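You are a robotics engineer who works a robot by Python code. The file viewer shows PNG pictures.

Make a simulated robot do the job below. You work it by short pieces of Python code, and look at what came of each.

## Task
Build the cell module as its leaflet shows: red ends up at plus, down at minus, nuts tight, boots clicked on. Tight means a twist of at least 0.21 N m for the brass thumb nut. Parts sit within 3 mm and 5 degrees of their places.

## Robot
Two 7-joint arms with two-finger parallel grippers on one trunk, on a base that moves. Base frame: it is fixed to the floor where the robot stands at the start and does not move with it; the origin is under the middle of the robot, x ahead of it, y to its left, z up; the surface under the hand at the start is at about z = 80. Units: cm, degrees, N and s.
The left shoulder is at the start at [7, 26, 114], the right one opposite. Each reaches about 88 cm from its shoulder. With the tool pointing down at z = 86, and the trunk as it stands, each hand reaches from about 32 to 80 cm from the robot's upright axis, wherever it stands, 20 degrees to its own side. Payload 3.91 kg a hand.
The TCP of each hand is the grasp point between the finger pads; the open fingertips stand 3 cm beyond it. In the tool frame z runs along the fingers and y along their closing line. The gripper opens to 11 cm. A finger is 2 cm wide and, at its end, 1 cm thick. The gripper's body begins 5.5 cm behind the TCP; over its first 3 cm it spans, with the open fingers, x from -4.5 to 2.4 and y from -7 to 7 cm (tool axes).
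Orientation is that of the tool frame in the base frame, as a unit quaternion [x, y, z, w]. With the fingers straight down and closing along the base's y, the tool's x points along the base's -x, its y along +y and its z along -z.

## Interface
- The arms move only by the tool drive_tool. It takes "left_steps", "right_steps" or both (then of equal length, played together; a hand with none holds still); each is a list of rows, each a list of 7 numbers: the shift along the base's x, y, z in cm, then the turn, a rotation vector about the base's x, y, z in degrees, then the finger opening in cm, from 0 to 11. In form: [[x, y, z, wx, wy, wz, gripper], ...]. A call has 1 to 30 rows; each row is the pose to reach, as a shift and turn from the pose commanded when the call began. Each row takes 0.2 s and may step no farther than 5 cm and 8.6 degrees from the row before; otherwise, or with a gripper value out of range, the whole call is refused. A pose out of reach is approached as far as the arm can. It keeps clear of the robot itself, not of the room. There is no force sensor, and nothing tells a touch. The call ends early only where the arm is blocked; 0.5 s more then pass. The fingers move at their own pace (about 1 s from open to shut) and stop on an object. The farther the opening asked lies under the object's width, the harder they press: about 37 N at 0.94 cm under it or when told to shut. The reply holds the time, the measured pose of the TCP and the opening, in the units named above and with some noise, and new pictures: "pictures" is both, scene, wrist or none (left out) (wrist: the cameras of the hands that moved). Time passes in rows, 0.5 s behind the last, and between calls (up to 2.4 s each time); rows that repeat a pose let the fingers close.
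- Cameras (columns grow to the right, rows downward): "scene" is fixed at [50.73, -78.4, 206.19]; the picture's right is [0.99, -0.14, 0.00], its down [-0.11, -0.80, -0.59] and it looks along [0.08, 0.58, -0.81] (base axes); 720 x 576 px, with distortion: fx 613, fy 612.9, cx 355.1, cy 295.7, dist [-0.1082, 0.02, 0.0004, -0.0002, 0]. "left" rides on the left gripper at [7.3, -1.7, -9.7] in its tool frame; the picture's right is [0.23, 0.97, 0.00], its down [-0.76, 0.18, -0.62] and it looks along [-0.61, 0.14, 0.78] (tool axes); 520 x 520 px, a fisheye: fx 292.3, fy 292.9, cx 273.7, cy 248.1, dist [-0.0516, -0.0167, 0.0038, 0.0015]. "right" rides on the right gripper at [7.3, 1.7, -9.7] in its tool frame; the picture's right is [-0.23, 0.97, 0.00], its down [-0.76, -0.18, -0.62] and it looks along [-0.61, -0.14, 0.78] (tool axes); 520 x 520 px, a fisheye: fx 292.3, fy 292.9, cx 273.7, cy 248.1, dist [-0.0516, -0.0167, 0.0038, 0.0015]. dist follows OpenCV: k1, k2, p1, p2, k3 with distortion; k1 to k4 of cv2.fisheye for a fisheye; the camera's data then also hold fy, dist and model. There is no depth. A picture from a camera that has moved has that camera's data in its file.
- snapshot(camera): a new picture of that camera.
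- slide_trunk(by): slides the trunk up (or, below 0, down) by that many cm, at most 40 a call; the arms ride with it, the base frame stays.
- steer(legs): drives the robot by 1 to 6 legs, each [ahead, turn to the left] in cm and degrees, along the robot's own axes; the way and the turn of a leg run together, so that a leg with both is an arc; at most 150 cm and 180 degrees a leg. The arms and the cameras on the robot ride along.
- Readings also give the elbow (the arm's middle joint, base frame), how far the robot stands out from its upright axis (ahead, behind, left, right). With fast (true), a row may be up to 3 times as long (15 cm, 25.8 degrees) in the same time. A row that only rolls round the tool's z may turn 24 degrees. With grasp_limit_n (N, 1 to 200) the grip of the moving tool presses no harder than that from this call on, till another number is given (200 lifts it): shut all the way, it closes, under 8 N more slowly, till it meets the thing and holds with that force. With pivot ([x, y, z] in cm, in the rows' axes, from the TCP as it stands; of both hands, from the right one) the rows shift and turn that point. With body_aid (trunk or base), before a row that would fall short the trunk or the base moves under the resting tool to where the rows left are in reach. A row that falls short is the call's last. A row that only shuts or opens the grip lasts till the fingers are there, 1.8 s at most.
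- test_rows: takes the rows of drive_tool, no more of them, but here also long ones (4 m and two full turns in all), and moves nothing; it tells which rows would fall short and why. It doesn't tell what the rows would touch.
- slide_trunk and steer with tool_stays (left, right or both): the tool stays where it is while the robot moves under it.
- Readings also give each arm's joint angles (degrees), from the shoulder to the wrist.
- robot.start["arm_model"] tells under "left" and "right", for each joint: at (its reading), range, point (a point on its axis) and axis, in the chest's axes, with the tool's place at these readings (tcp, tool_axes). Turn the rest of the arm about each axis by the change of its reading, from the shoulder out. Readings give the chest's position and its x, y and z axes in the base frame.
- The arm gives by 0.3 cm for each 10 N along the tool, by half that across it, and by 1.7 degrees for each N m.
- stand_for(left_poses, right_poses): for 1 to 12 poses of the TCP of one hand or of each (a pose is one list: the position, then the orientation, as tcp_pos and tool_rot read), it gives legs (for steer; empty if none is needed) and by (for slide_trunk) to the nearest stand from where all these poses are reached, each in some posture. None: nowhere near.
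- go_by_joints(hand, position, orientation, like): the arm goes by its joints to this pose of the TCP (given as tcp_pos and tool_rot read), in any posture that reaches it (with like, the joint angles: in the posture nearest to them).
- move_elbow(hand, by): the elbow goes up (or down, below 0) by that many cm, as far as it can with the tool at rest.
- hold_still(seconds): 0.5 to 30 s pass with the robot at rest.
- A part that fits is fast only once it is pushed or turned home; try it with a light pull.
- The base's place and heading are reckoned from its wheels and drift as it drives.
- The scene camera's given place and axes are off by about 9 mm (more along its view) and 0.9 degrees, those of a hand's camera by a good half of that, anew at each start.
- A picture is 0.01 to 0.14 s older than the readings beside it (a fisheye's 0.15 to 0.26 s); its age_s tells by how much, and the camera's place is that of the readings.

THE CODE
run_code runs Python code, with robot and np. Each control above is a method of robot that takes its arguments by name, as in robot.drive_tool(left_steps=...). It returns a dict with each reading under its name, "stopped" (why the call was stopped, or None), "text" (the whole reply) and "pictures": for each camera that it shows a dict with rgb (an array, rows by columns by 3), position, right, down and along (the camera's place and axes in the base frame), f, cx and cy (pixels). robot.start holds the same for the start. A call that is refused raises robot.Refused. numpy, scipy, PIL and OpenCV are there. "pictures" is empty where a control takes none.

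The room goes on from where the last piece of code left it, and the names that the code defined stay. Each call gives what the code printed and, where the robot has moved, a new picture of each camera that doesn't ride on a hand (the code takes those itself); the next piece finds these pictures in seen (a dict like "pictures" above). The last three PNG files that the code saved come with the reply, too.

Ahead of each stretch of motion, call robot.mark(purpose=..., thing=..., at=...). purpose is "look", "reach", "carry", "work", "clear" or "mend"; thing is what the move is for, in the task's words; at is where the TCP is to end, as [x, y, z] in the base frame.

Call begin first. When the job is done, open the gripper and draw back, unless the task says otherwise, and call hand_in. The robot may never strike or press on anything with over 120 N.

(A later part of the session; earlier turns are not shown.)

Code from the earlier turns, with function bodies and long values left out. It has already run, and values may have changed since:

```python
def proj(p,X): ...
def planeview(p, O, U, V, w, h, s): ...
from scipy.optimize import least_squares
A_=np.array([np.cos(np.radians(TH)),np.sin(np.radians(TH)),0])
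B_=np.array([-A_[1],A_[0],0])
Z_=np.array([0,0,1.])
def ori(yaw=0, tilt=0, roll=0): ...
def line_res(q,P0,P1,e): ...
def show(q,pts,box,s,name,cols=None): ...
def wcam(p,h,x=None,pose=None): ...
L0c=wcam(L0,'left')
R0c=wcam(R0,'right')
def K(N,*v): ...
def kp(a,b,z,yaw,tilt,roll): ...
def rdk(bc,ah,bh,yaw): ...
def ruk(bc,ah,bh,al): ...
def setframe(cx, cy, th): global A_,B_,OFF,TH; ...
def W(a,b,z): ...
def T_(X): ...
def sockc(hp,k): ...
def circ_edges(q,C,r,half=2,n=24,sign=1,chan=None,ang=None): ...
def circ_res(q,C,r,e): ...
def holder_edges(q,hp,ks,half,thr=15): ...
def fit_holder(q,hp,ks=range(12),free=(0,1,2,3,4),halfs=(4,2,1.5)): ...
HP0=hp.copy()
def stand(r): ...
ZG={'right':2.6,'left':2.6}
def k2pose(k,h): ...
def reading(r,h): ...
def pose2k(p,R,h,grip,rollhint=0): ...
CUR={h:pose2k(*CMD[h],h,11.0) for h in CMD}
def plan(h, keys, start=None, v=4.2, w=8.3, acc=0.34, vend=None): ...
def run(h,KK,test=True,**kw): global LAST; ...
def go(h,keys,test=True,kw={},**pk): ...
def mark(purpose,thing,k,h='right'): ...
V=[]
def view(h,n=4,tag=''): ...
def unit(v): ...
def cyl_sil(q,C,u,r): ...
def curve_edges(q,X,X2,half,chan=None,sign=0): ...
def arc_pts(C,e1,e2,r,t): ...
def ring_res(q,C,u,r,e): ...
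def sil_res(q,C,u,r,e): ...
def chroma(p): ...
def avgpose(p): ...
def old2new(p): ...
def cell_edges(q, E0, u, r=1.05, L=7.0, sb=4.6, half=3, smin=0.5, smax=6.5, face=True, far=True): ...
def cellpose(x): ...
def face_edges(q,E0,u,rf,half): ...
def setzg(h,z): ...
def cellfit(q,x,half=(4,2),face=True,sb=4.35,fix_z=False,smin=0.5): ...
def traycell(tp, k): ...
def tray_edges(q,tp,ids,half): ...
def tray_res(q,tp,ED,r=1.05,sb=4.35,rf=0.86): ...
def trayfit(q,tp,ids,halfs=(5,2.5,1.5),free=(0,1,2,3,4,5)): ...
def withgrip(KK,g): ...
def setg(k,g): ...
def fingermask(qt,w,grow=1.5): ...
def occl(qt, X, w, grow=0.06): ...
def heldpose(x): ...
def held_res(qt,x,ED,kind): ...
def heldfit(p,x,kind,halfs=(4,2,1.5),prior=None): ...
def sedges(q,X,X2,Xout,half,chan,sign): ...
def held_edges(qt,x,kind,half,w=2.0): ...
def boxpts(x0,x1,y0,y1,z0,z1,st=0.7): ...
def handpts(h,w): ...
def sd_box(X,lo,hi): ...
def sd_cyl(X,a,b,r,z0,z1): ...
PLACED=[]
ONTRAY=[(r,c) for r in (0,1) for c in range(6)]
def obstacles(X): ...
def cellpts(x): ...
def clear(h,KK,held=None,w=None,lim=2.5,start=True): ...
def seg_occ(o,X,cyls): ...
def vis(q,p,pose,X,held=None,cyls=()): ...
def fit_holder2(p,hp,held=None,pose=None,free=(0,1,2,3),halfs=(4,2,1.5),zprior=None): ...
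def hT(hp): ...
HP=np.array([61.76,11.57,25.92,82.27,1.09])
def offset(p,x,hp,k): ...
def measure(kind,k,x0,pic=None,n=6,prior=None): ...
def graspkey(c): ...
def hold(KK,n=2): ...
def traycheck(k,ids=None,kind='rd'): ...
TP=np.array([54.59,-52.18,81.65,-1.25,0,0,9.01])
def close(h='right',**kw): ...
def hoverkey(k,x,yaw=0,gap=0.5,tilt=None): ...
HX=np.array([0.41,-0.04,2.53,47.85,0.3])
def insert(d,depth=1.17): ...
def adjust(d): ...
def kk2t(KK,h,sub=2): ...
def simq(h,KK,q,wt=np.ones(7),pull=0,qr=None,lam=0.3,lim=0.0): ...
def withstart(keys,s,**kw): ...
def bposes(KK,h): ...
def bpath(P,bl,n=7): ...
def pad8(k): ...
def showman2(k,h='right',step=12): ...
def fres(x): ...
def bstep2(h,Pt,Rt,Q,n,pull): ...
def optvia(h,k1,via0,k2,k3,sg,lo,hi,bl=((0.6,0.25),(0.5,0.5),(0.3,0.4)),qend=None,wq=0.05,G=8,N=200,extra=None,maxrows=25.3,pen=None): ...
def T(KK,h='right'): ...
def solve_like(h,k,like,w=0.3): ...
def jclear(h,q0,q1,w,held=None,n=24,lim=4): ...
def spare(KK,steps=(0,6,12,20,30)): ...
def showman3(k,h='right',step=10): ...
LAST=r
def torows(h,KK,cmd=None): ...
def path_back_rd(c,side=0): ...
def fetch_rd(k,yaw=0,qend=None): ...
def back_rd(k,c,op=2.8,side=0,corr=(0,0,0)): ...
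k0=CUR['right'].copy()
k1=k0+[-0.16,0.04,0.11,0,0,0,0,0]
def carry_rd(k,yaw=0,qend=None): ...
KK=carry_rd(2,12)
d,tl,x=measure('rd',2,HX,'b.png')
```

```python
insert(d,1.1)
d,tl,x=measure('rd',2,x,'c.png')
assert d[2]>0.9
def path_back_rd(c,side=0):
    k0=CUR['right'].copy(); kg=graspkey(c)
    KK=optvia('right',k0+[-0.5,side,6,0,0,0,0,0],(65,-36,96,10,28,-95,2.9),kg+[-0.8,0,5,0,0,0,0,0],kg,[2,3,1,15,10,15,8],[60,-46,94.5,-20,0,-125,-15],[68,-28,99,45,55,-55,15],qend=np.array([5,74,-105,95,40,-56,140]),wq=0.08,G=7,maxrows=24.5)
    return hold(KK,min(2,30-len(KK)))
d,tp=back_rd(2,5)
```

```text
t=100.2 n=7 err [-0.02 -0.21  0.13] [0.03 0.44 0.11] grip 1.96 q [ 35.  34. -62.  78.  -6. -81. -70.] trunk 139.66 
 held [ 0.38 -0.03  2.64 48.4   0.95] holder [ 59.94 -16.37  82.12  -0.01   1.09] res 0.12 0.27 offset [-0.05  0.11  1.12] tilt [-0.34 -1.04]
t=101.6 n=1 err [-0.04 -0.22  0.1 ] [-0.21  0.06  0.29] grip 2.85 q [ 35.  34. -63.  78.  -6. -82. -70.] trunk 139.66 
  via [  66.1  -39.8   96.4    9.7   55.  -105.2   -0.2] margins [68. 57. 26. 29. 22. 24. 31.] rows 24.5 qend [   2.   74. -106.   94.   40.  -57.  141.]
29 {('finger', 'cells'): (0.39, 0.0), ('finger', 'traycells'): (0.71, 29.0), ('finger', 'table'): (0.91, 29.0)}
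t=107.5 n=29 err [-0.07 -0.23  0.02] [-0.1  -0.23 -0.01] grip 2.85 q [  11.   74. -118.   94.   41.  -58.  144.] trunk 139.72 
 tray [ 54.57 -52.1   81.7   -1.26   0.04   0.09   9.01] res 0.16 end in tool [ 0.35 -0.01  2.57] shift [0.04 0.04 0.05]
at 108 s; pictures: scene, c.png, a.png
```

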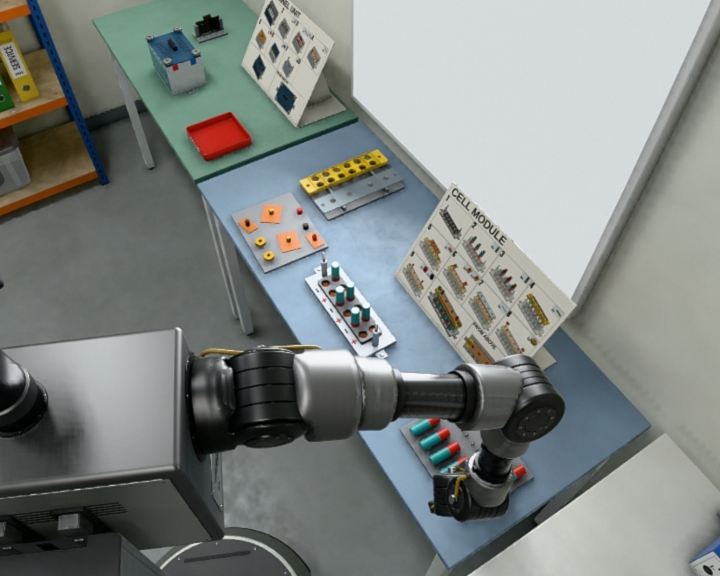

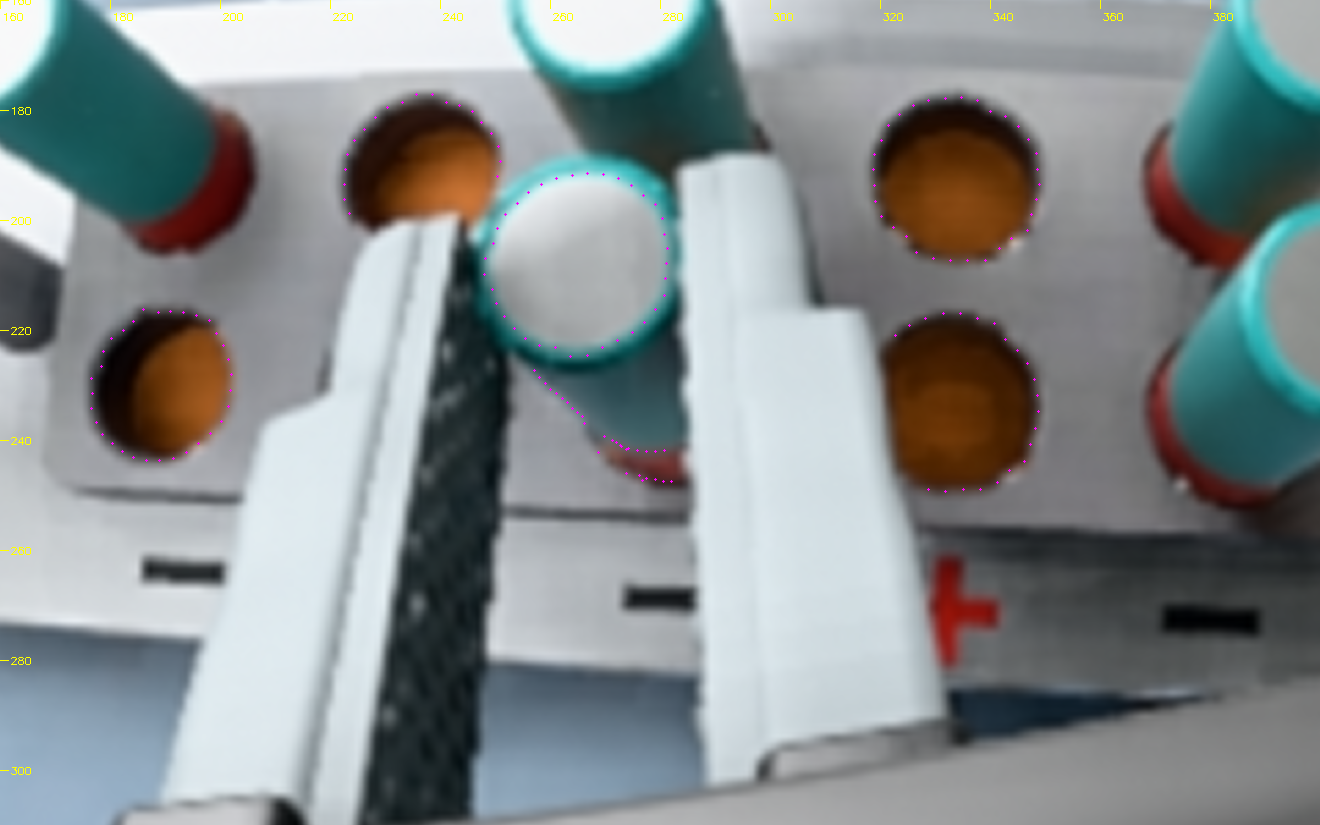

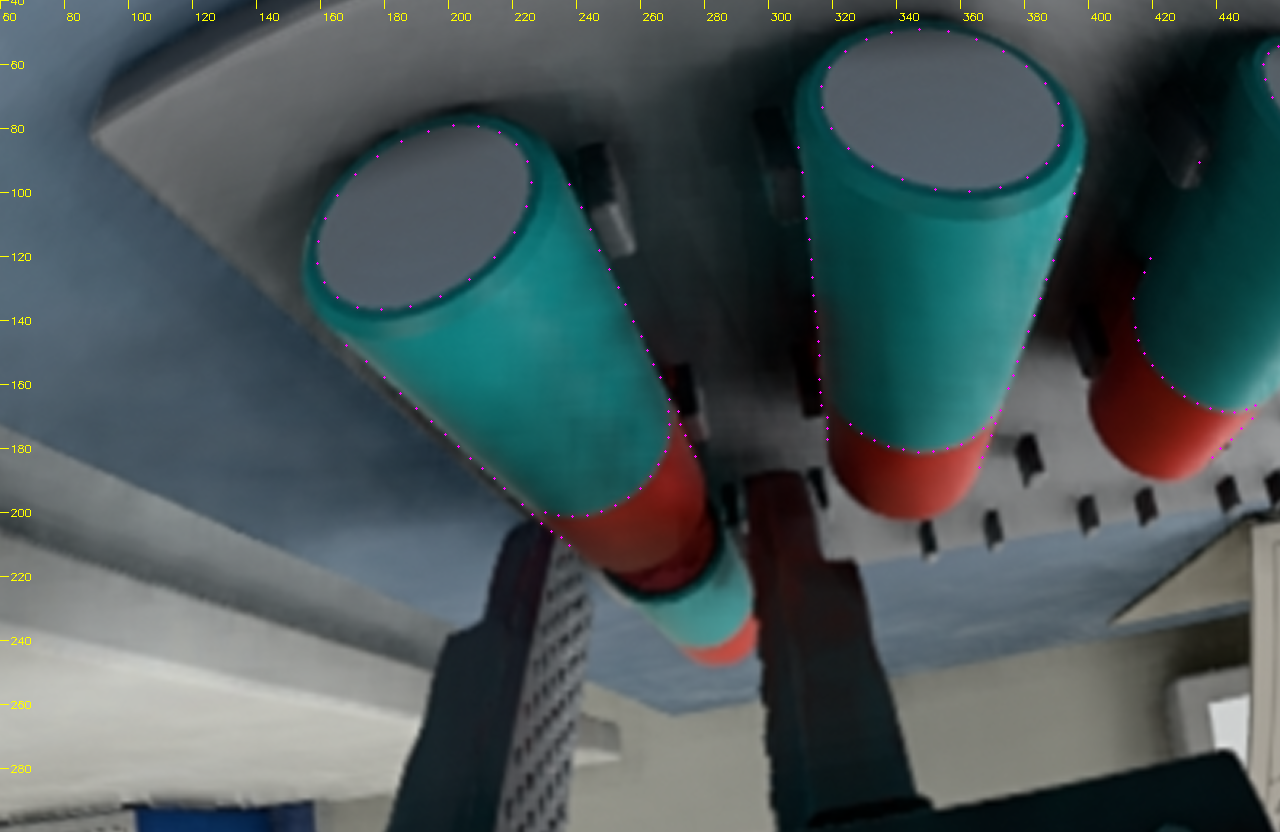

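```python
d,tl,x=fetch_rd(0,0,qend=np.array([64,4,-125,32,-62,-30,15]))
```

```text
t=108.1 n=1 err [-0.03 -0.2   0.01] [-0.1  -0.23 -0.01] grip 1.97 q [  11.   74. -118.   94.   41.  -58.  144.] trunk 139.72 
  via [ 63.3 -34.2  98.8  22.3  50.  -71.9  11.8] margins [77. 37. 23. 25. 17. 20. 27.] rows 25.0 qend [ 56.  14. -76.  36. -43. -68. -27.]
29 {('finger', 'table'): (0.91, 0.0), ('finger', 'traycells'): (0.42, 0.0), ('held', 'table'): (0.59, 0.0), ('held', 'traycells'): (1.9, 0.5), ('held', 'cells'): (0.8, 24.5), ('held', 'post'): (1.81, 25.5), ('finger', 'post'): (1.2, 27.0), ('held', 'holder'): (0.44, 27.0), ('finger', 'cells'): (2.22, 29.0)}
t=114.1 n=29 err [ 0.03 -0.02  0.1 ] [0.3  0.02 0.52] grip 1.97 q [ 49.  19. -62.  49. -27. -80. -48.] trunk 139.87 
 held [ 0.34 -0.06  2.58 47.89  0.95] holder [ 59.83 -16.58  82.29  -0.27   1.09] res 0.21 0.18 offset [-0.1  -0.17 -0.38] tilt [-0.04 -0.95]
at 114 s; pictures: scene, b.png
```

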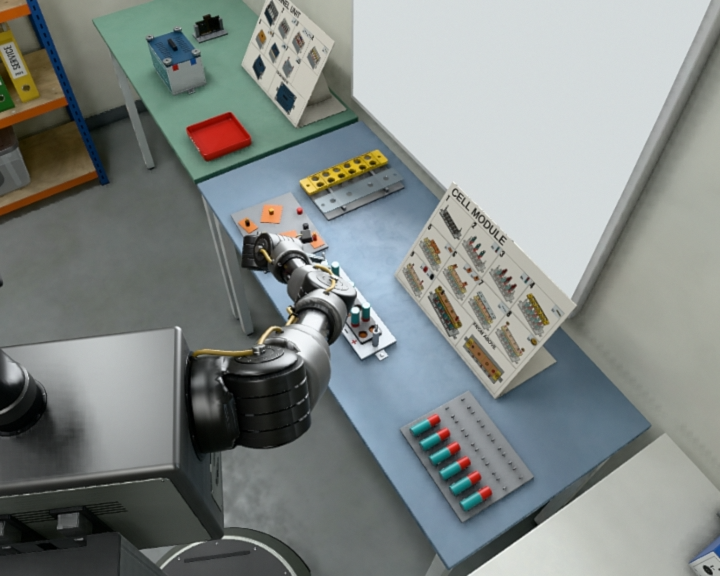

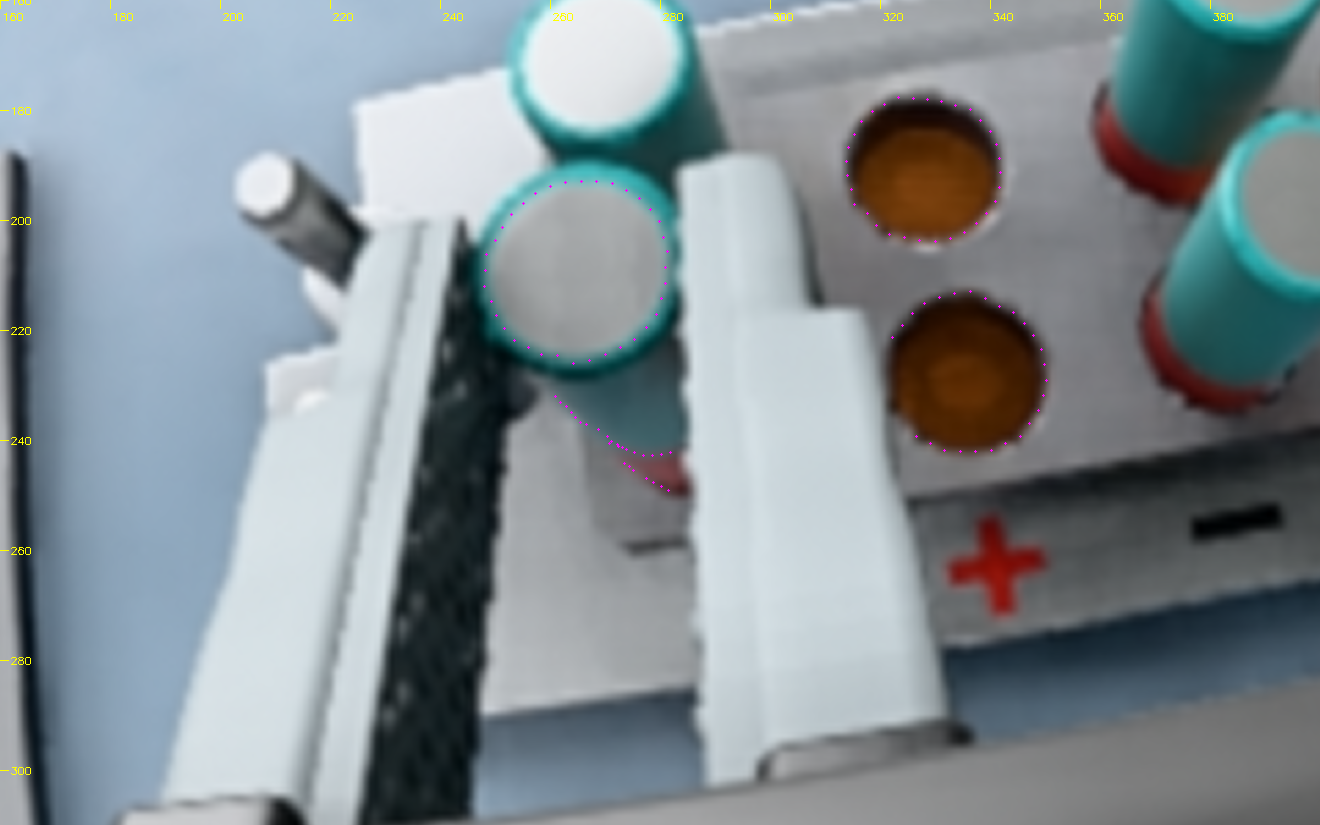

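```python
def mark_centroid(q,C,kind,s=30):
    a=planeview(q,C+1.0*A_+1.3*B_,-B_,-A_,2.6,2.0,s)
    g=a[...,1]; bg=np.percentile(g,70); w=np.clip((bg-g)/(bg-g.min()+1e-6)-0.35,0,None)
    from scipy.ndimage import label
    lab,n=label(w>0); 
    if n==0: return None
    ii,jj=np.mgrid[:w.shape[0],:w.shape[1]]
    best=max(range(1,n+1),key=lambda l:(w*(lab==l)*np.exp(-((ii-s)**2+(jj-1.3*s)**2)/(2*(0.35*s)**2))).sum())
    m=(lab==best); 
    if m[0].any() or m[-1].any() or m[:,0].any() or m[:,-1].any(): return None
    w=w*m; i=(w*ii).sum()/w.sum(); j=(w*jj).sum()/w.sum()
    return C+(1.0-i/s)*A_+(1.3-j/s)*B_, m.sum()/s/s
def hframe(hp,da,db,z):
    c,s=np.cos(np.radians(hp[2])),np.sin(np.radians(hp[2])); return np.array([hp[0]+c*da-s*db,hp[1]+s*da+c*db,hp[3]+z])
def inh(hp,X):
    c,s=np.cos(np.radians(hp[2])),np.sin(np.radians(hp[2])); d=X-np.array([hp[0],hp[1],hp[3]]); return np.array([c*d[0]+s*d[1],-s*d[0]+c*d[1],d[2]])
refs=[]
PL_=PLACED[:]; PLACED.clear()
for q,h0 in ((wcam(V[1],'right',pose=V[1]['cmd']),HP),(R0c,HP0),(L0c,HP0)):
    hp,E,e=fit_holder(q,h0); refs.append((q,hp))
PLACED+=PL_
for p in V:
    if 'hp' in p and p['k'][0]<59.5: refs.append((wcam(p,'right',pose=p['cmd']),p['hp']))
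for q,hp in refs:
    o=[]
    for c in range(6):
        m=mark_centroid(q,hframe(hp,-4.0,9-3.6*c,-1.25),c%2)
        o.append('      -       ' if m is None else str((inh(hp,m[0])[:2]-[0,9-3.6*c]).round(2))+'%.2f'%m[1])
    print(' '.join(o))
```

```text
[-4.03 -0.04]0.52 [-3.99 -0.03]0.91 [-4.03 -0.04]0.48 [-3.99 -0.03]0.90 [-4.01 -0.04]0.50 [-3.98 -0.04]0.89
[-4.06 -0.1 ]0.55       -        [-4.05 -0.04]0.57       -        [-4.03 -0.07]0.61       -       
[-3.99 -0.02]0.54 [-3.95 -0.  ]0.89 [-3.99  0.01]0.55 [-3.94  0.03]0.93 [-3.98  0.04]0.56 [-3.89  0.02]1.05
[-4.02 -0.09]0.48 [-4.   -0.05]0.90 [-4.03  0.21]0.37       -        [-4.04  0.18]0.40       -       
[-4.02 -0.05]0.50 [-3.99 -0.05]0.94 [-4.03 -0.01]0.50       -        [-4.04 -0.  ]0.49       -       
[-4.02  0.38]0.21       -        [-4.04  0.33]0.30       -        [-4.02 -0.03]0.60       -       
[-4.01 -0.05]0.50       -        [-4.02  0.17]0.43       -        [-4.02 -0.01]0.58       -       
      -              -        [-4.01 -0.05]0.60       -        [-4.01 -0.02]0.54 [-3.95 -0.04]0.99
at 114 s; pictures: none, as the robot has not moved
```

```python
def mark_segs(c,hl=0.8,hw=0.16):
    b=9-3.6*c; S=[]
    def bar(ax):
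        for s in (-1,1):
            spans=[(-0.65,-0.33),(0.33,0.65)] if c%2 else [(-0.6,0.6)]
            for u0,u1 in spans: S.append((ax,(u0,s*hw),(u1,s*hw),(0,s)))
            S.append((ax,(s*hl,-0.04),(s*hl,0.04),(s,0)))
    bar(0)
    if c%2: bar(1)
    out=[]
    for ax,p0,p1,n in S:
        f=(lambda p:np.array([p[1],p[0]])) if ax==0 else (lambda p:np.array([p[0],p[1]]))
        out.append((f(p0)+[-4.0,b],f(p1)+[-4.0,b],f(n)))
    return out
def fit_holder2(p,hp,held=None,pose=None,free=(0,1,2,3),halfs=(4,2,1.5),marks=True):
    pose=pose or p['cmd']; q=wcam(p,p['h'],pose=pose); hp=np.array(hp,float); free=list(free); t=np.arange(32)*np.pi/16; pl=p.setdefault('placed',PLACED[:])
    for ih,half in enumerate(halfs):
        E=[]; M=[]
        for k in range(12):
            if k in pl: continue
            C=sockc(hp,k); m=vis(q,p,pose,arc_pts(C,np.array([1.,0,0]),np.array([0,1.,0]),hp[4],t),held)
            if m.sum()<3: continue
            e,st=circ_edges(q,C,hp[4],half,chan=q['rgb'][...,2],ang=t[m]); g=st>10
            if g.sum()>2: E.append((k,e[g]))
        if marks:
            for c in range(6):
                ctr=np.array([hframe(hp,-4+u,9-3.6*c+v,-1.25) for u in (-0.5,0,0.5) for v in (-0.9,0,0.9)])
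                if not vis(q,p,pose,ctr,held).all(): continue
                for p0,p1,n in mark_segs(c):
                    L=np.linalg.norm(p1-p0); ss=np.linspace(0,1,max(2,int(L/0.14)))[:,None]; pts=p0+(p1-p0)*ss; dd=(p1-p0)/L
                    X=np.array([hframe(hp,*u,-1.25) for u in pts]); X2=np.array([hframe(hp,*(u+0.01*dd),-1.25) for u in pts]); Xo=np.array([hframe(hp,*(u+0.02*n),-1.25) for u in pts])
                    e,st=sedges(q,X,X2,Xo,half,q['rgb'][...,1],1); g=st>8
                    if g.any(): M.append((p0,p1,e[g]))
        def f(x):
            h=hp.copy(); h[free]=x; r=[circ_res(q,sockc(h,k),h[4],e) for k,e in E]+[line_res(q,hframe(h,*p0,-1.25),hframe(h,*p1,-1.25),e) for p0,p1,e in M]
            return np.concatenate(r+[[(h[2]-HP[2])*1.0,(h[3]-82.15)*2]])
        s=least_squares(f,hp[free],loss='cauchy',f_scale=0.5); hp[free]=s.x
    return hp,E+[(-1,e) for _,_,e in M],q,s
p=V[-1]; hp,E,q,s=fit_holder2(p,HP,p['x']); print(hT(hp).round(2),np.median(np.abs(s.fun)),offset(p,p['x'],hp,0))
x2,ED,qt,s1=heldfit(p,HX,'rd',halfs=(3,2,1.5),prior=np.array([0.3,3,0.3,0.05,2.0])); print(x2.round(2),offset(p,x2,hp,0))
show(q,[e for k,e in E]+list(ED.values()),(220,160,500,300),5,'a.png')
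```

```text
[ 59.82 -16.57  82.32  -0.27   1.09] 0.2125157673017129 (array([-0.11475636, -0.15955972, -0.34379072]), array([-0.0412861 , -0.95095563]))
[ 0.34 -0.06  2.58 47.78  0.51] (array([-0.13162905, -0.21366185, -0.33718383]), array([ 0.07379139, -0.50666094]))
at 114 s; pictures: a.png
```

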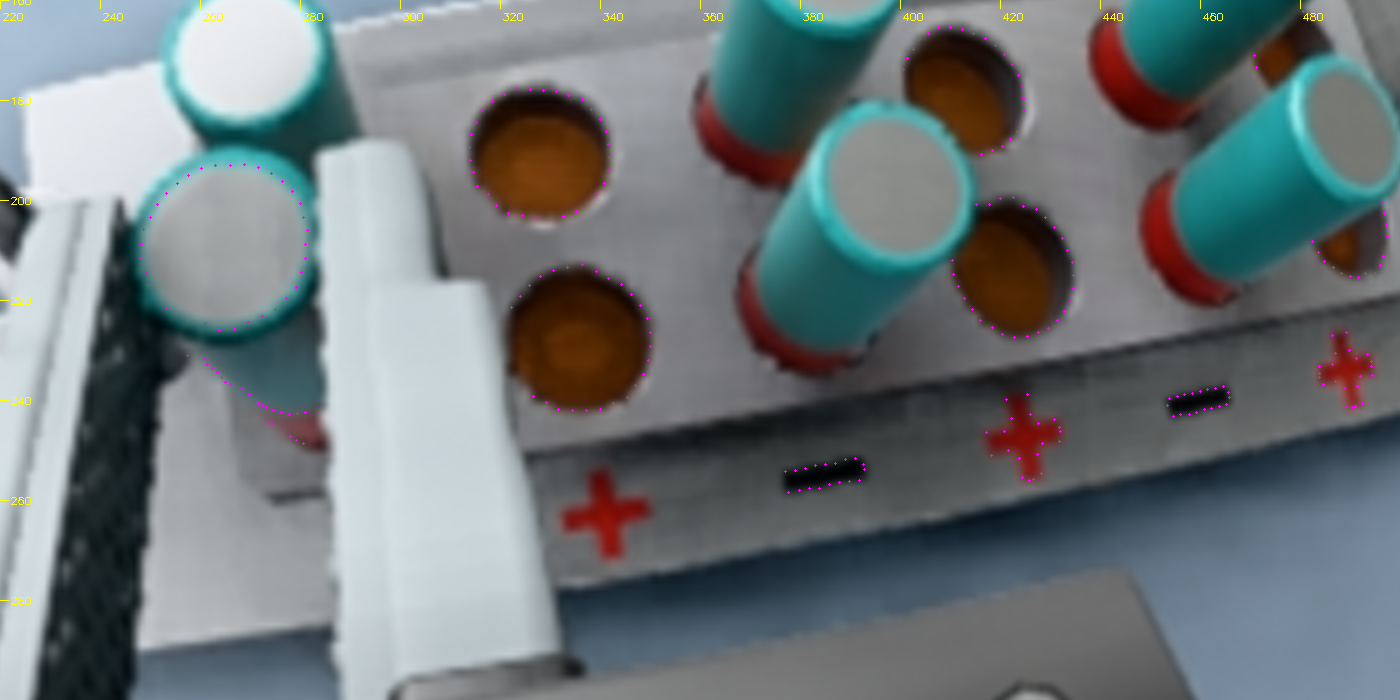

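```python
PRI=np.array([0.3,3,0.3,0.05,1.5])
k=CUR['right']+[-0.1,-0.17,-0.12,0,0,0,0,0]; run('right',np.array([k,k,k]))
d,tl,x=measure('rd',0,HX,'b.png',prior=PRI)
assert np.hypot(*d[:2])<0.15
insert(d*[0.8,0.7,1],1.2)
d,tl,x=measure('rd',0,x,'c.png',prior=PRI)
```

```text
t=114.8 n=3 err [-0.14  0.01  0.14] [ 0.32 -0.09  0.41] grip 1.97 q [ 49.  19. -62.  50. -27. -80. -48.] trunk 139.87 
 held [ 0.32 -0.06  2.62 47.88  0.42] holder [ 59.88 -16.61  82.32  -0.22   1.09] res 0.22 0.21 offset [ 0.02 -0.1  -0.19] tilt [-0.03 -0.42]
t=116.3 n=7 err [-0.02 -0.02  0.1 ] [ 0.26 -0.08  0.26] grip 1.97 q [ 49.  18. -64.  46. -25. -78. -48.] trunk 139.87 
 held [ 0.34 -0.04  2.61 47.97  0.46] holder [ 59.81 -16.47  82.26  -0.16   1.09] res 0.23 0.25 offset [-0.06  0.13  1.12] tilt [-0.12 -0.46]
at 116 s; pictures: scene, b.png, c.png
```

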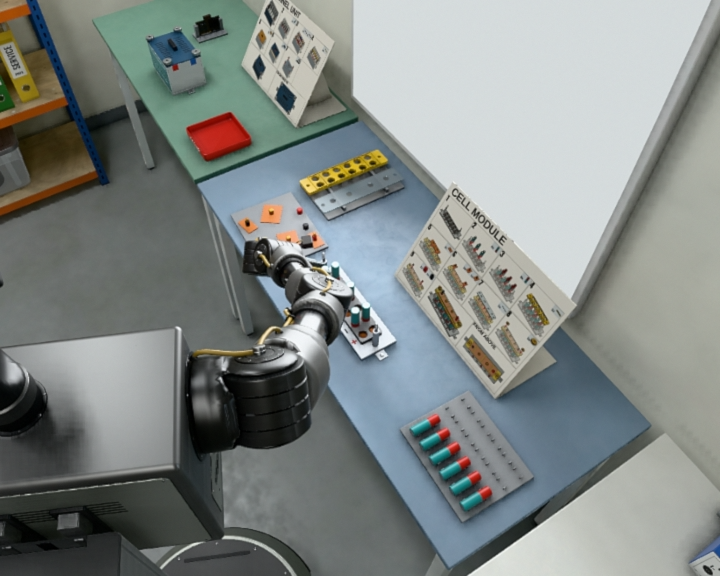

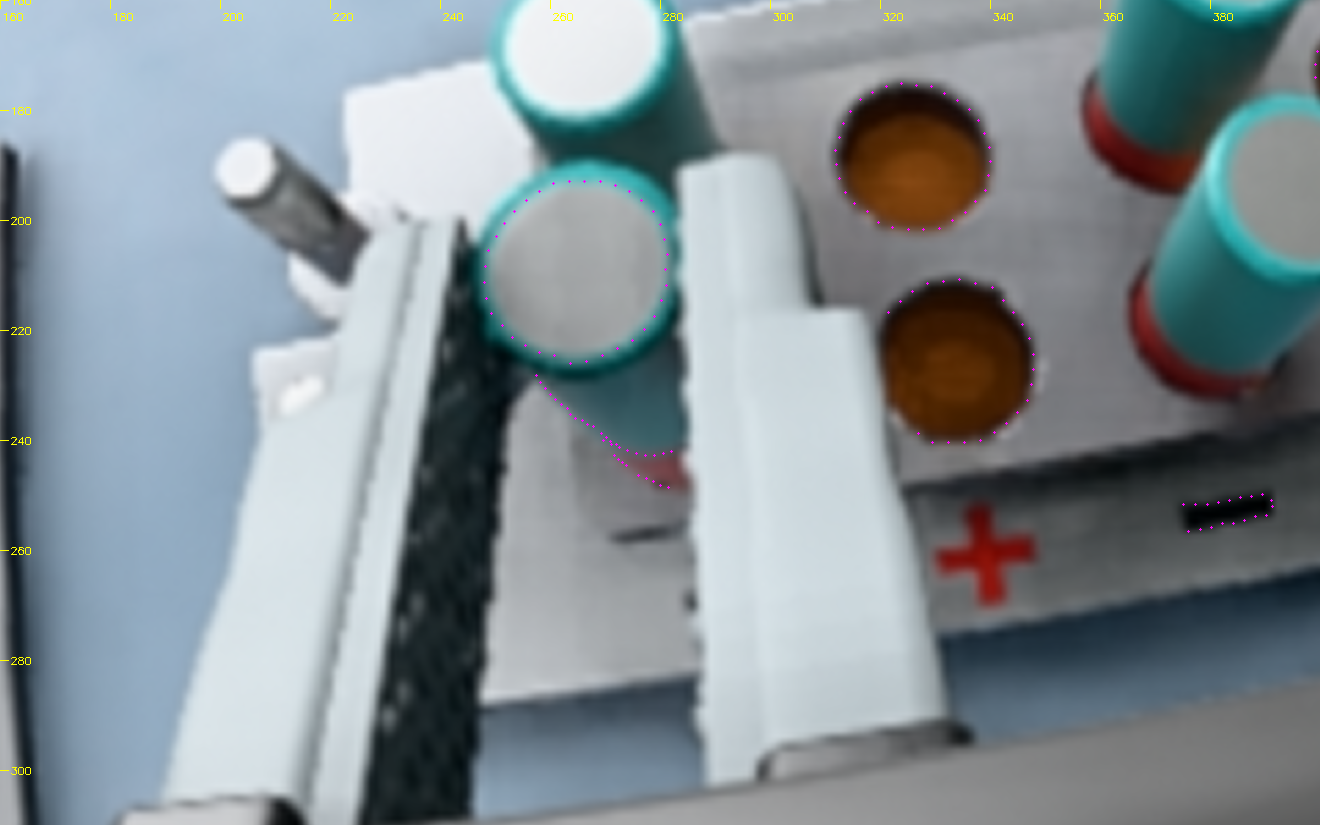

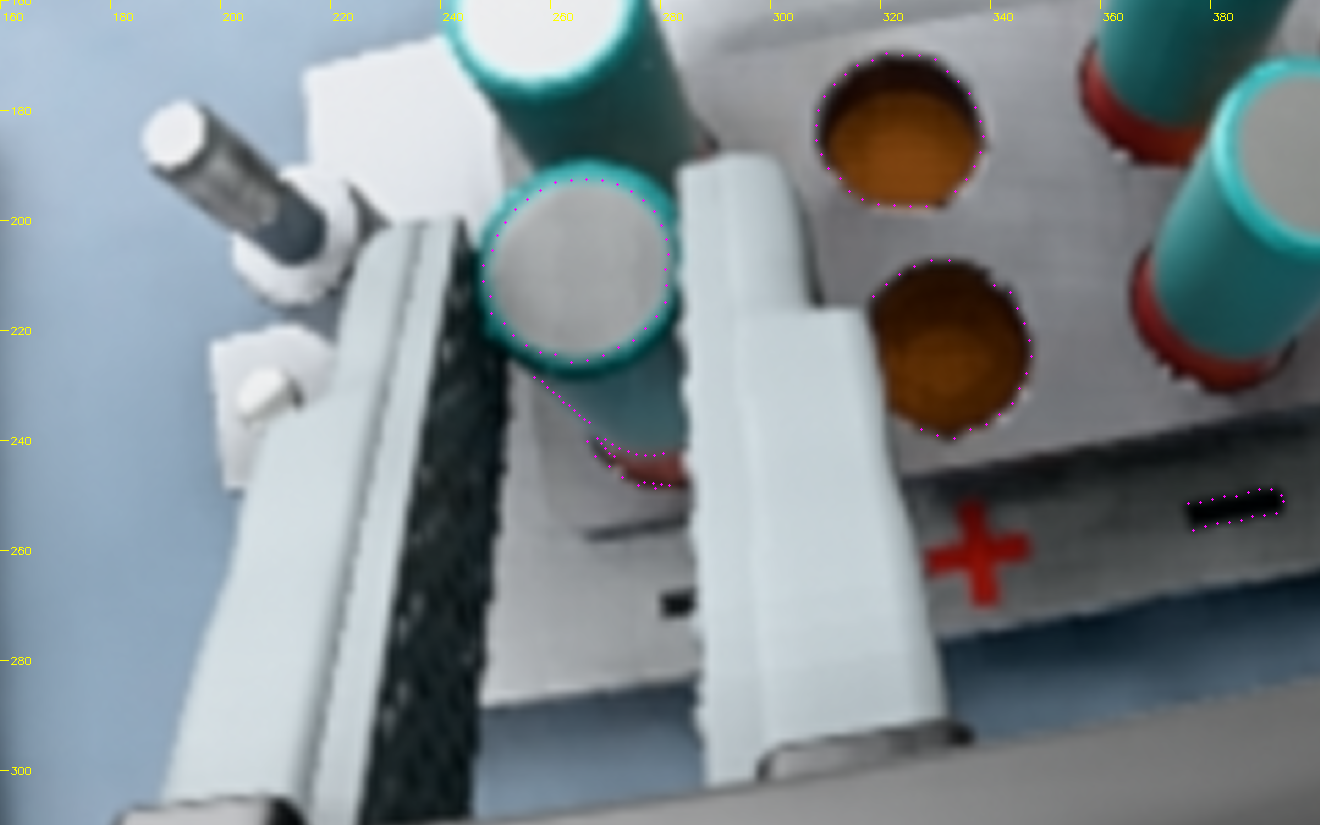

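```python
k0=setg(CUR['right'],2.6); mark('clear','cell',k0); run('right',k0[None],test=False); PLACED.append(0)
def estar(al):
    a=np.radians(al); ze=3.51-0.97*np.sin(a)-0.38*np.cos(a); xe=1-(0.7-(3-ze)*np.cos(a))/np.sin(a); return np.array([xe,-0.05,ze])
TPU=np.array([54.2,-52.15,81.62,-1.25,0,0,9.01])
def graspkey_ru(c,al,tp=None):
    tp=TPU if tp is None else tp
    E0,u=traycell(tp,(0,c)); R=ori(-1.3,-al,-180); G=E0+7.14*u-R@(estar(al)-[0,0,ZG['right']]); return np.array([*T_(G),-1.3,-al,-180,2.9,0])
def okpath(KK,cl,lo=0.05,mid=1.0): return all(v[0]>(lo if (v[1]<1.5 or v[1]>len(KK)-6) else mid) for v in cl.values())
def path_back_ru(kg,side=0,extra=None):
    k0=CUR['right'].copy(); pre=kg.copy(); pre[2]=87; pre[0]-=0.3
    for amax in (65,62,59):
        KK=optvia('right',k0+[-0.3,side,6,0,0,0,0,0],(61,-36,95.5,0,-5,-180,2.9),pre,kg,[2,4,1,15,12,10,8],[54,-48,94.5,-30,-25,-215,-20],[amax,-25,99,40,30,-145,20],extra=extra,G=7,qend=np.array([20,60,-120,30,-5,72,-15]),wq=0.03)
        KK=hold(KK,2); cl=clear('right',KK,w=2.9); print(len(KK),cl)
        if okpath(KK,cl): return KK
    raise RuntimeError
print(estar(42),estar(31)); kg=graspkey_ru(5,42); print(kg.round(2)); ONTRAY.remove((0,5))
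KK=path_back_ru(kg+[0.3,0,1.5,0,0,0,0,0],extra=kg); print(T(np.r_[KK,kg[None]]))
```

```text
t=117.1 n=1 err [-0.12 -0.04  0.22] [ 0.26 -0.08  0.26] grip 2.56 q [ 49.  18. -64.  46. -25. -78. -48.] trunk 139.88 
[ 0.42193597 -0.05        2.57854828] [ 0.16564199 -0.05        2.68468949]
[  60.43  -71.34   81.7    -1.3   -42.   -180.      2.9     0.  ]
  via [  54.   -48.    96.1  -17.8   30.  -170.9   17.6] margins [ 59.   7.  51.  15.  37. -15.  -0.] rows 19.6 qend [   3.   41.   81.   25.  -24. -108. -170.]
24 {('finger', 'post'): (1.08, 0.0), ('finger', 'cells'): (0.22, 0.0), ('finger', 'traycells'): (0.7, 24.0), ('finger', 'table'): (2.42, 22.0)}
row 14, 15, 16, 17, 18, 19, 20, 21, 22, 23, 24, 25 (row 14: joint 6, 7 at its end ; short by 1.1 cm and 3.0 degrees; another posture of the arm reaches the last pose
at 117 s; pictures: scene
```

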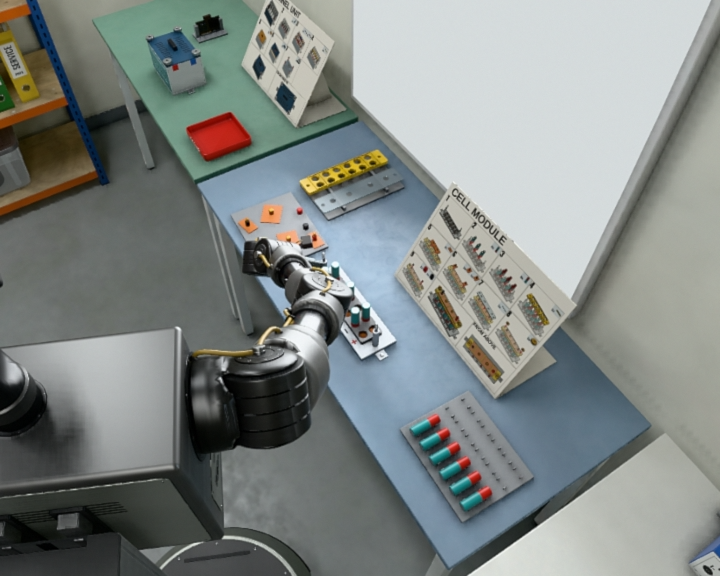

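```python
showman3(CUR['right']); print(LAST['right_elbow'])
q_real=list(LAST['right_joint angles']); k0=CUR['right'].copy(); pre=kg.copy(); pre[2]=87
for like in (q_real,[58,12,-90,38,-58,-58,0],[64,7,-115,35,-63,-40,17],[66,4,-130,36,-62,-28,27]):
    LAST['right_joint angles']=list(solve_like('right',k0,np.array(like,float),1.0)); print(np.round(LAST['right_joint angles']))
    KK=optvia('right',k0+[-0.3,0,6,0,0,0,0,0],(61,-33,95.5,0,-10,-180,2.9),pre,kg,[3,6,1.5,25,15,20,15],[54,-50,94.5,-60,-35,-240,-35],[66,-18,102,70,30,-120,35],G=8,qend=np.array([20,60,-120,30,-5,72,-15]),wq=0.03)
LAST['right_joint angles']=q_real
```

```text
-68 [  41.    6.  -45.   37.   46.  -68. -122.] elbow z 112.5
     -58 [  41.    9.  -50.   40.   39.  -72. -114.] elbow z 112.5
     -48 [  41.   12.  -54.   44.   30.  -76. -103.] elbow z 112.7
     -37 [ 42.  15. -58.  47.  15. -79. -88.] elbow z 113.5
     -27 [ 45.  17. -60.  48.  -4. -80. -70.] elbow z 114.7
     -17 [ 48.  18. -63.  46. -21. -78. -52.] elbow z 116.3
      -6 [ 52.  17. -68.  42. -34. -75. -39.] elbow z 117.8
       5 [ 55.  16. -73.  39. -42. -70. -29.] elbow z 119.0
      15 [ 57.  14. -79.  35. -48. -66. -21.] elbow z 120.0
      27 [ 59.  12. -85.  32. -52. -60. -15.] elbow z 120.8
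      37 [ 61.  11. -91.  29. -54. -56. -10.] elbow z 121.3
      47 [ 62.   9. -97.  27. -56. -51.  -6.] elbow z 121.7
      59 [  63.    7. -104.   25.  -58.  -45.   -1.] elbow z 122.0
      70 [  64.    5. -110.   23.  -59.  -39.    3.] elbow z 122.1
      80 [  64.    4. -116.   21.  -60.  -34.    6.] elbow z 122.1
      92 [  64.    2. -122.   20.  -60.  -29.   10.] elbow z 122.0
     102 [  65.    1. -129.   19.  -61.  -23.   14.] elbow z 121.8
[54.12, -12.64, 116.82]
[ 49.  18. -64.  45. -25. -78. -48.]
  via [  55.2  -43.9   97.    23.5   30.  -189.8   31.6] margins [ 82.  41.  29.  17.  36.  23. 109.] rows 20.2 qend [  21.   60. -116.   24.  -26.   79.  -33.]
[ 61.  10. -92.  29. -54. -55.  -9.]
  via [  65.8  -18.    94.5   70.    -3.5 -120.    34. ] margins [ 87.  33.  24.  23.  16.  37. 133.] rows 20.8 qend [  21.   61. -116.   25.  -24.   78.  -32.]
[  64.    4. -114.   22.  -60.  -36.    5.]
  via [  66.   -20.4   94.5   57.4   -6.3 -120.     8.9] margins [ 87.  27.  19.  20.  14.  38. 137.] rows 20.1 qend [  21.   62. -117.   27.  -21.   77.  -29.]
[  65.    0. -131.   19.  -61.  -22.   14.]
  via [  66.   -18.    94.9    1.5  -19.2 -175.     2.1] margins [ 88.  23.  16.  17.  16.  38. 139.] rows 20.9 qend [  22.   62. -117.   28.  -19.   77.  -27.]
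at 117 s; pictures: none, as the robot has not moved
```

```python
kgp=kg+[0.3,0,1.5,0,0,0,0,0]
for i in range(4):
    KK=optvia('right',k0+[-0.3,0,6,0,0,0,0,0],(56,-42,96.5,20,22,-185,2.9,28),pre,kgp,[2,4,1,12,8,10,6],[54,-50,94.5,-60,-35,-240,-35],[66,-18,102,70,30,-120,35],G=6,extra=kg,qend=np.array([20,60,-120,30,-5,72,-15]),wq=0.03)
    KK=hold(KK); cl=clear('right',KK,w=2.9); t=T(np.r_[KK,kg[None]]); print(len(KK),cl,t)
    if okpath(KK,cl) and 'every' in t: break
else: raise RuntimeError
mark('reach','cell',kg); run('right',KK)
def traycheck_ru(c,al,tp0=None,show_=True):
    p=view('right',6,'pregrasp'); q=wcam(chroma(p),'right',pose=p['cmd'])
    ids=sorted(set([(0,c)]+[j for j in ONTRAY if abs(j[1]-c)<=2]))
    tp,ED,e=trayfit(q,TPU if tp0 is None else tp0,ids,halfs=(8,4,2,1.5)); E0,u0=traycell(tp,(0,c)); t,R=p['cmd']; Et=R.T@(E0+7.14*u0-t); d=R@(Et-estar(al)); d=np.array([d@A_,d@B_,d[2]])
    print(' tray',tp.round(2),'res',e.round(2),'end in tool',Et.round(2),'shift',d.round(2))
    show(q,[np.concatenate(list(x.values())) for x in ED.values()],(100,100,440,320),4,'a.png')
    return d,tp
d,tp=traycheck_ru(5,42)
```

```text
via [  55.3  -30.3   94.9   32.8   30.  -171.    35. ] margins [ 87.  41.  24.  25.  46.  27. 124.] rows 18.1 qend [  21.   62. -116.   27.  -21.   77.  -29.]
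22 {('finger', 'post'): (1.08, 0.0), ('finger', 'cells'): (0.22, 0.0), ('finger', 'traycells'): (0.7, 22.0), ('finger', 'table'): (2.42, 20.0)} every row is in reach
t=122.0 n=22 err [ 0.03 -0.09  0.05] [ 0.3  -0.12 -0.26] grip 2.88 q [  23.   61. -115.   23.  -38.   80.  -44.] trunk 139.86 
 tray [ 54.15 -52.21  81.68  -1.39  -0.07   0.03   9.01] res 0.25 end in tool [1.09 0.04 3.92] shift [-0.4  -0.08 -1.44]
at 122 s; pictures: scene, a.png
```

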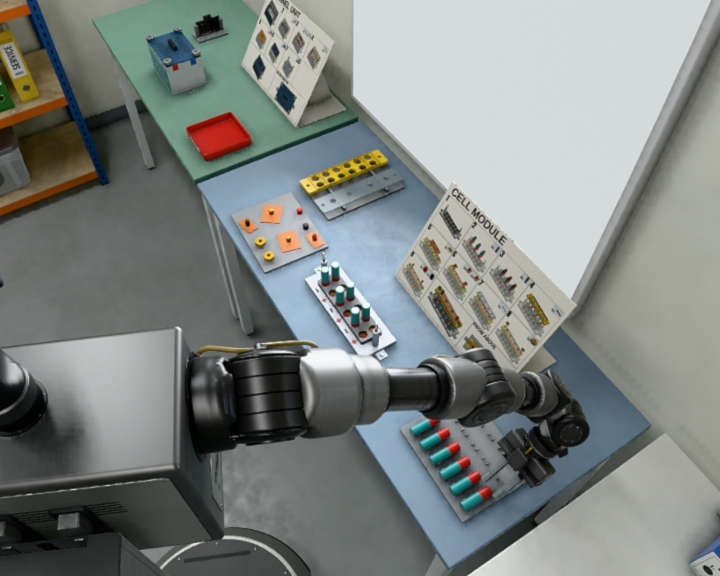

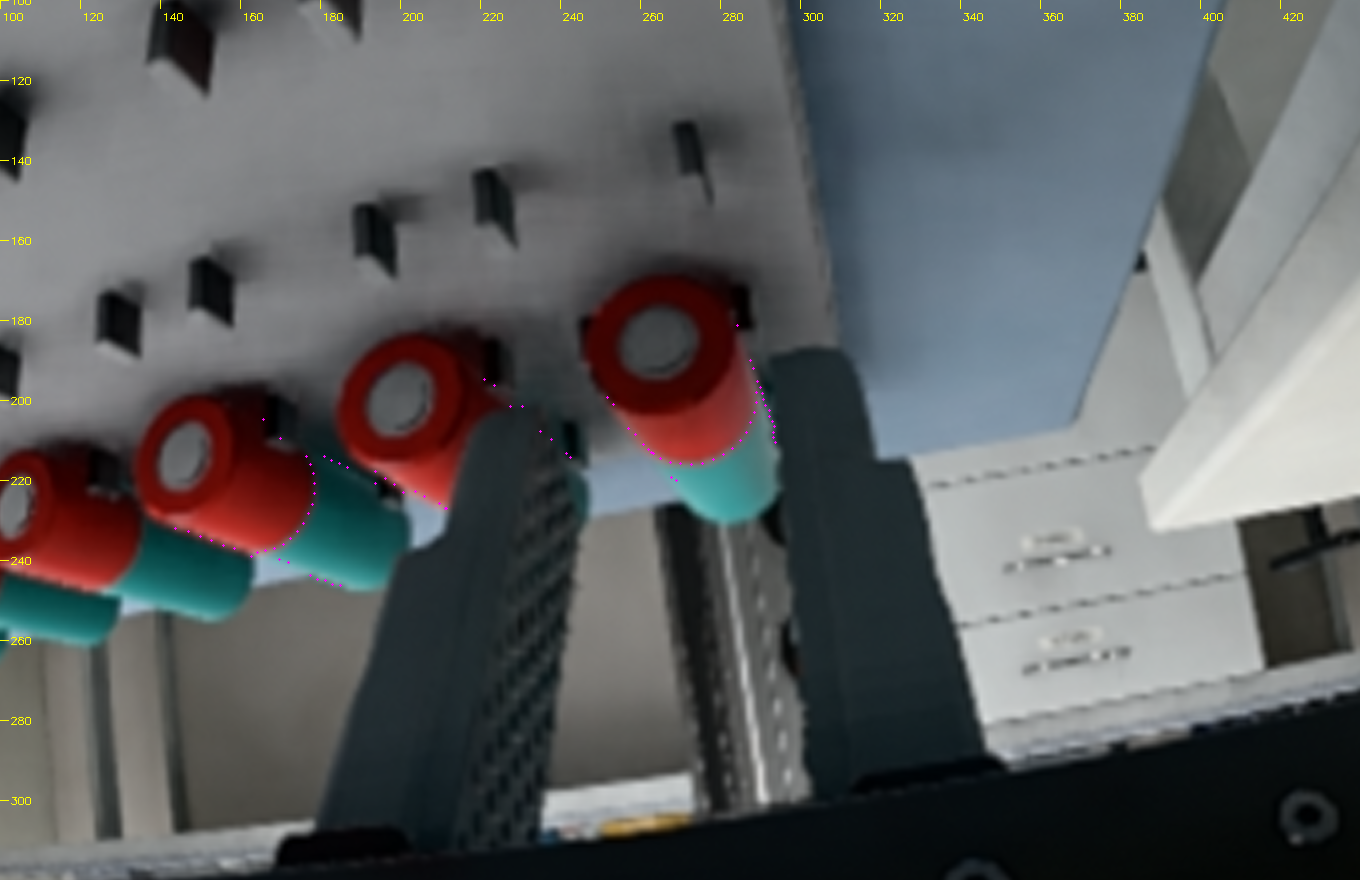

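```python
p=V[-1]; q=wcam(p,'right',pose=p['cmd'])
def chock_lines(tp,k):
    E0,u=traycell(tp,k); v=np.cross(Z_,u); L=[]
    for s0 in (0.97,5.37):
        for sg in (-1,1):
            c=np.array([E0+(s0+0.8)*u+sg*y*v+z*Z_ for y,z in ((1.03,-1.05),(1.3,-1.05),(1.3,-0.38),(1.03,-0.38),(1.03,-1.05))]); L.append(np.concatenate([np.linspace(a,b,8) for a,b in zip(c[:-1],c[1:])]))
    return np.concatenate(L)
pts=[proj(q,chock_lines(tp,(r,c))) for r in (0,1) for c in (3,4,5)]
for c in (2,3,4,5):
    E0,u=traycell(tp,(0,c)); e1=np.cross(Z_,u); t=np.arange(24)*np.pi/12
    e,st=sedges(q,arc_pts(E0+7*u,e1,Z_,0.52,t),arc_pts(E0+7*u,e1,Z_,0.52,t+0.01),arc_pts(E0+7*u,e1,Z_,0.56,t),3,q['rgb'][...,1],-1)
    s=least_squares(lambda y:ring_res(q,E0+y[0]*u+y[2]*e1,u,y[1],e),[7,0.52,0]); print(c,s.x.round(2),np.median(np.abs(s.fun)).round(2))
    pts.append(proj(q,arc_pts(E0+6.93*u,e1,Z_,1.05,t)))
show(q,pts,(130,40,310,220),6.5,'a.png',[(255,255,0)]*10)
```

```text
2 [ 6.97  0.5  -0.09] 0.58
3 [ 6.95  0.52 -0.05] 0.41
4 [ 6.92  0.53 -0.01] 0.36
5 [6.84 0.54 0.02] 0.15
at 122 s; pictures: a.png
```

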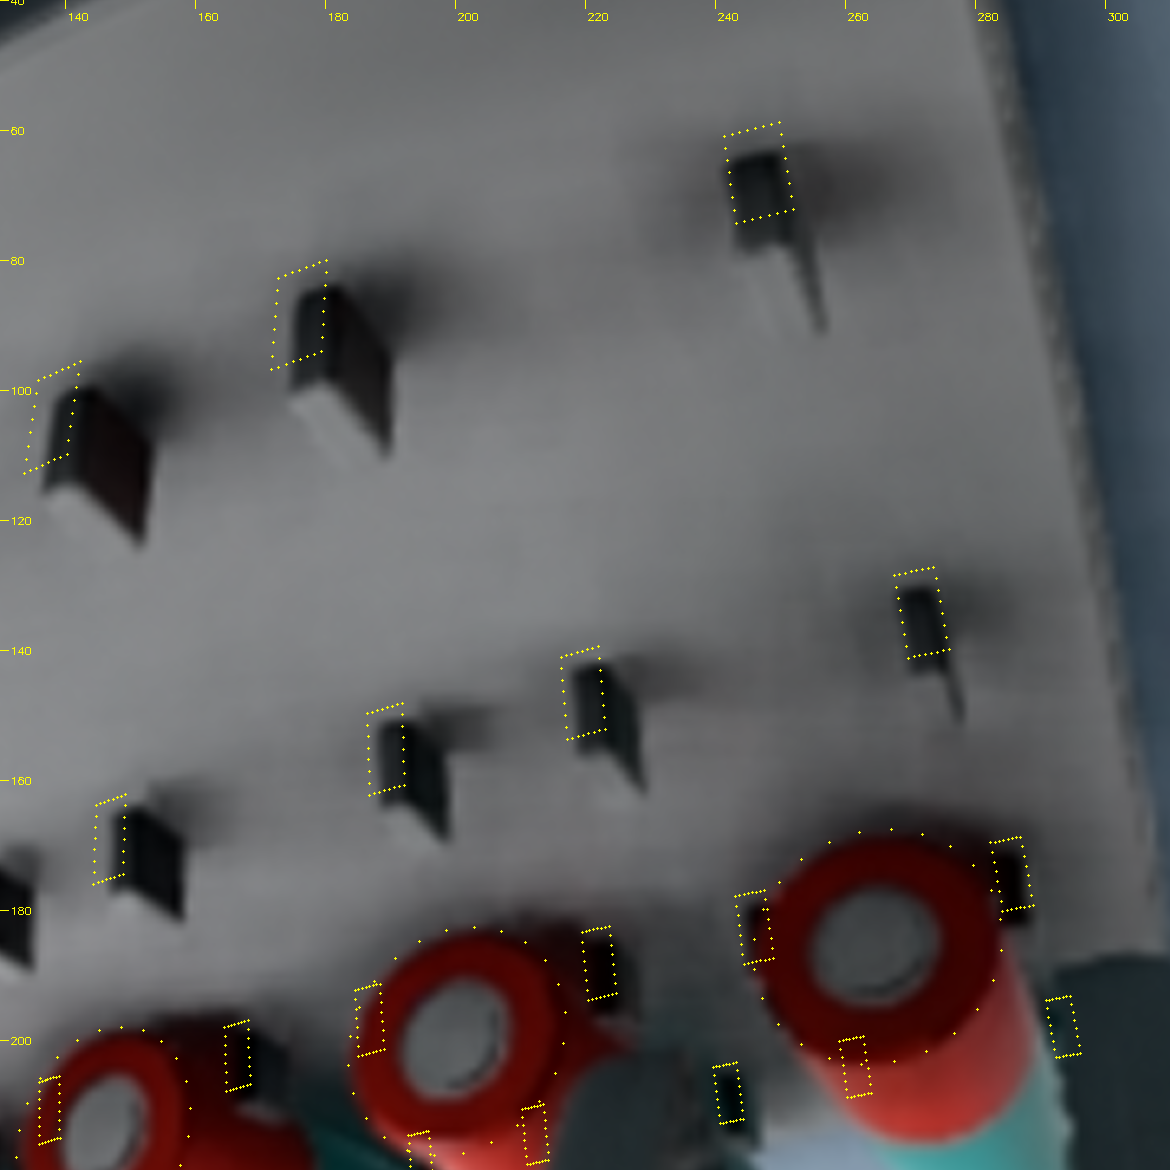

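```python
def chockc(tp,k,s0,sg):
    E0,u=traycell(tp,k); return E0+(s0+0.8)*u+sg*1.165*np.cross(Z_,u)-0.715*Z_
obs=[((1,5),5.37,-1,(247,70.7)),((1,5),5.37,1,(178.8,91.8)),((1,4),5.37,-1,(140.3,107.5)),((1,5),0.97,-1,(271.8,136.8)),((1,5),0.97,1,(220.8,149)),((1,4),0.97,-1,(190.7,157.3)),((1,4),0.97,1,(148.7,170)),((0,5),5.37,-1,(285.8,176.8))]
def f(x):
    t=tp.copy(); t[:4]=x; return np.concatenate([proj(q,chockc(t,k,s0,sg))-uv for k,s0,sg,uv in obs])
s=least_squares(f,tp[:4]); print(s.x.round(2),s.fun.round(1))
t2=tp.copy(); t2[:4]=s.x
t,R=p['cmd']
for tt in (tp,t2):
    E0,u0=traycell(tt,(0,5)); Et=R.T@(E0+7.14*u0-t); dd=R@(Et-estar(42)); print(T_(E0).round(2),np.round([dd@A_,dd@B_,dd[2]],2))
# same landmark check in an earlier minus-side picture
pp=[v for v in V if v['tag']=='pregrasp'][-2]; qq=wcam(pp,'right',pose=pp['cmd']); tpp,_,_=trayfit(qq,TP,[(0,3),(0,4),(0,5)]); print(tpp.round(2))
def chock_front(tp,k):
    E0,u=traycell(tp,k); v=np.cross(Z_,u); L=[]
    for s0 in (0.97,5.37):
        for sg in (-1,1):
            c=np.array([E0+s0*u+sg*y*v+z*Z_ for y,z in ((1.03,-1.05),(1.3,-1.05),(1.3,-0.38),(1.03,-0.38),(1.03,-1.05))]); L.append(np.concatenate([np.linspace(a,b,8) for a,b in zip(c[:-1],c[1:])]))
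    return np.concatenate(L)
b=dict(qq); b['rgb']=255*(qq['rgb']/255)**0.6
show(b,[proj(qq,chock_front(tpp,(r,c))) for r in (0,1) for c in (3,4,5)],(220,60,420,230),6.5,'a.png',[(255,255,0)]*10)
```

```text
[ 53.95 -52.17  81.68  -1.44] [ 0.5  0.2 -0.6  0.3  0.3 -0.2  0.1 -0.1 -0.2 -0.2  0.  -0.1 -0.1  0.8 -0.2 -0.9]
[ 53.69 -71.2   81.67] [-0.4  -0.08 -1.44]
[ 53.47 -71.16  81.67] [-0.62 -0.04 -1.44]
[ 54.57 -52.1   81.7   -1.26   0.04   0.09   9.01]
at 122 s; pictures: a.png
```

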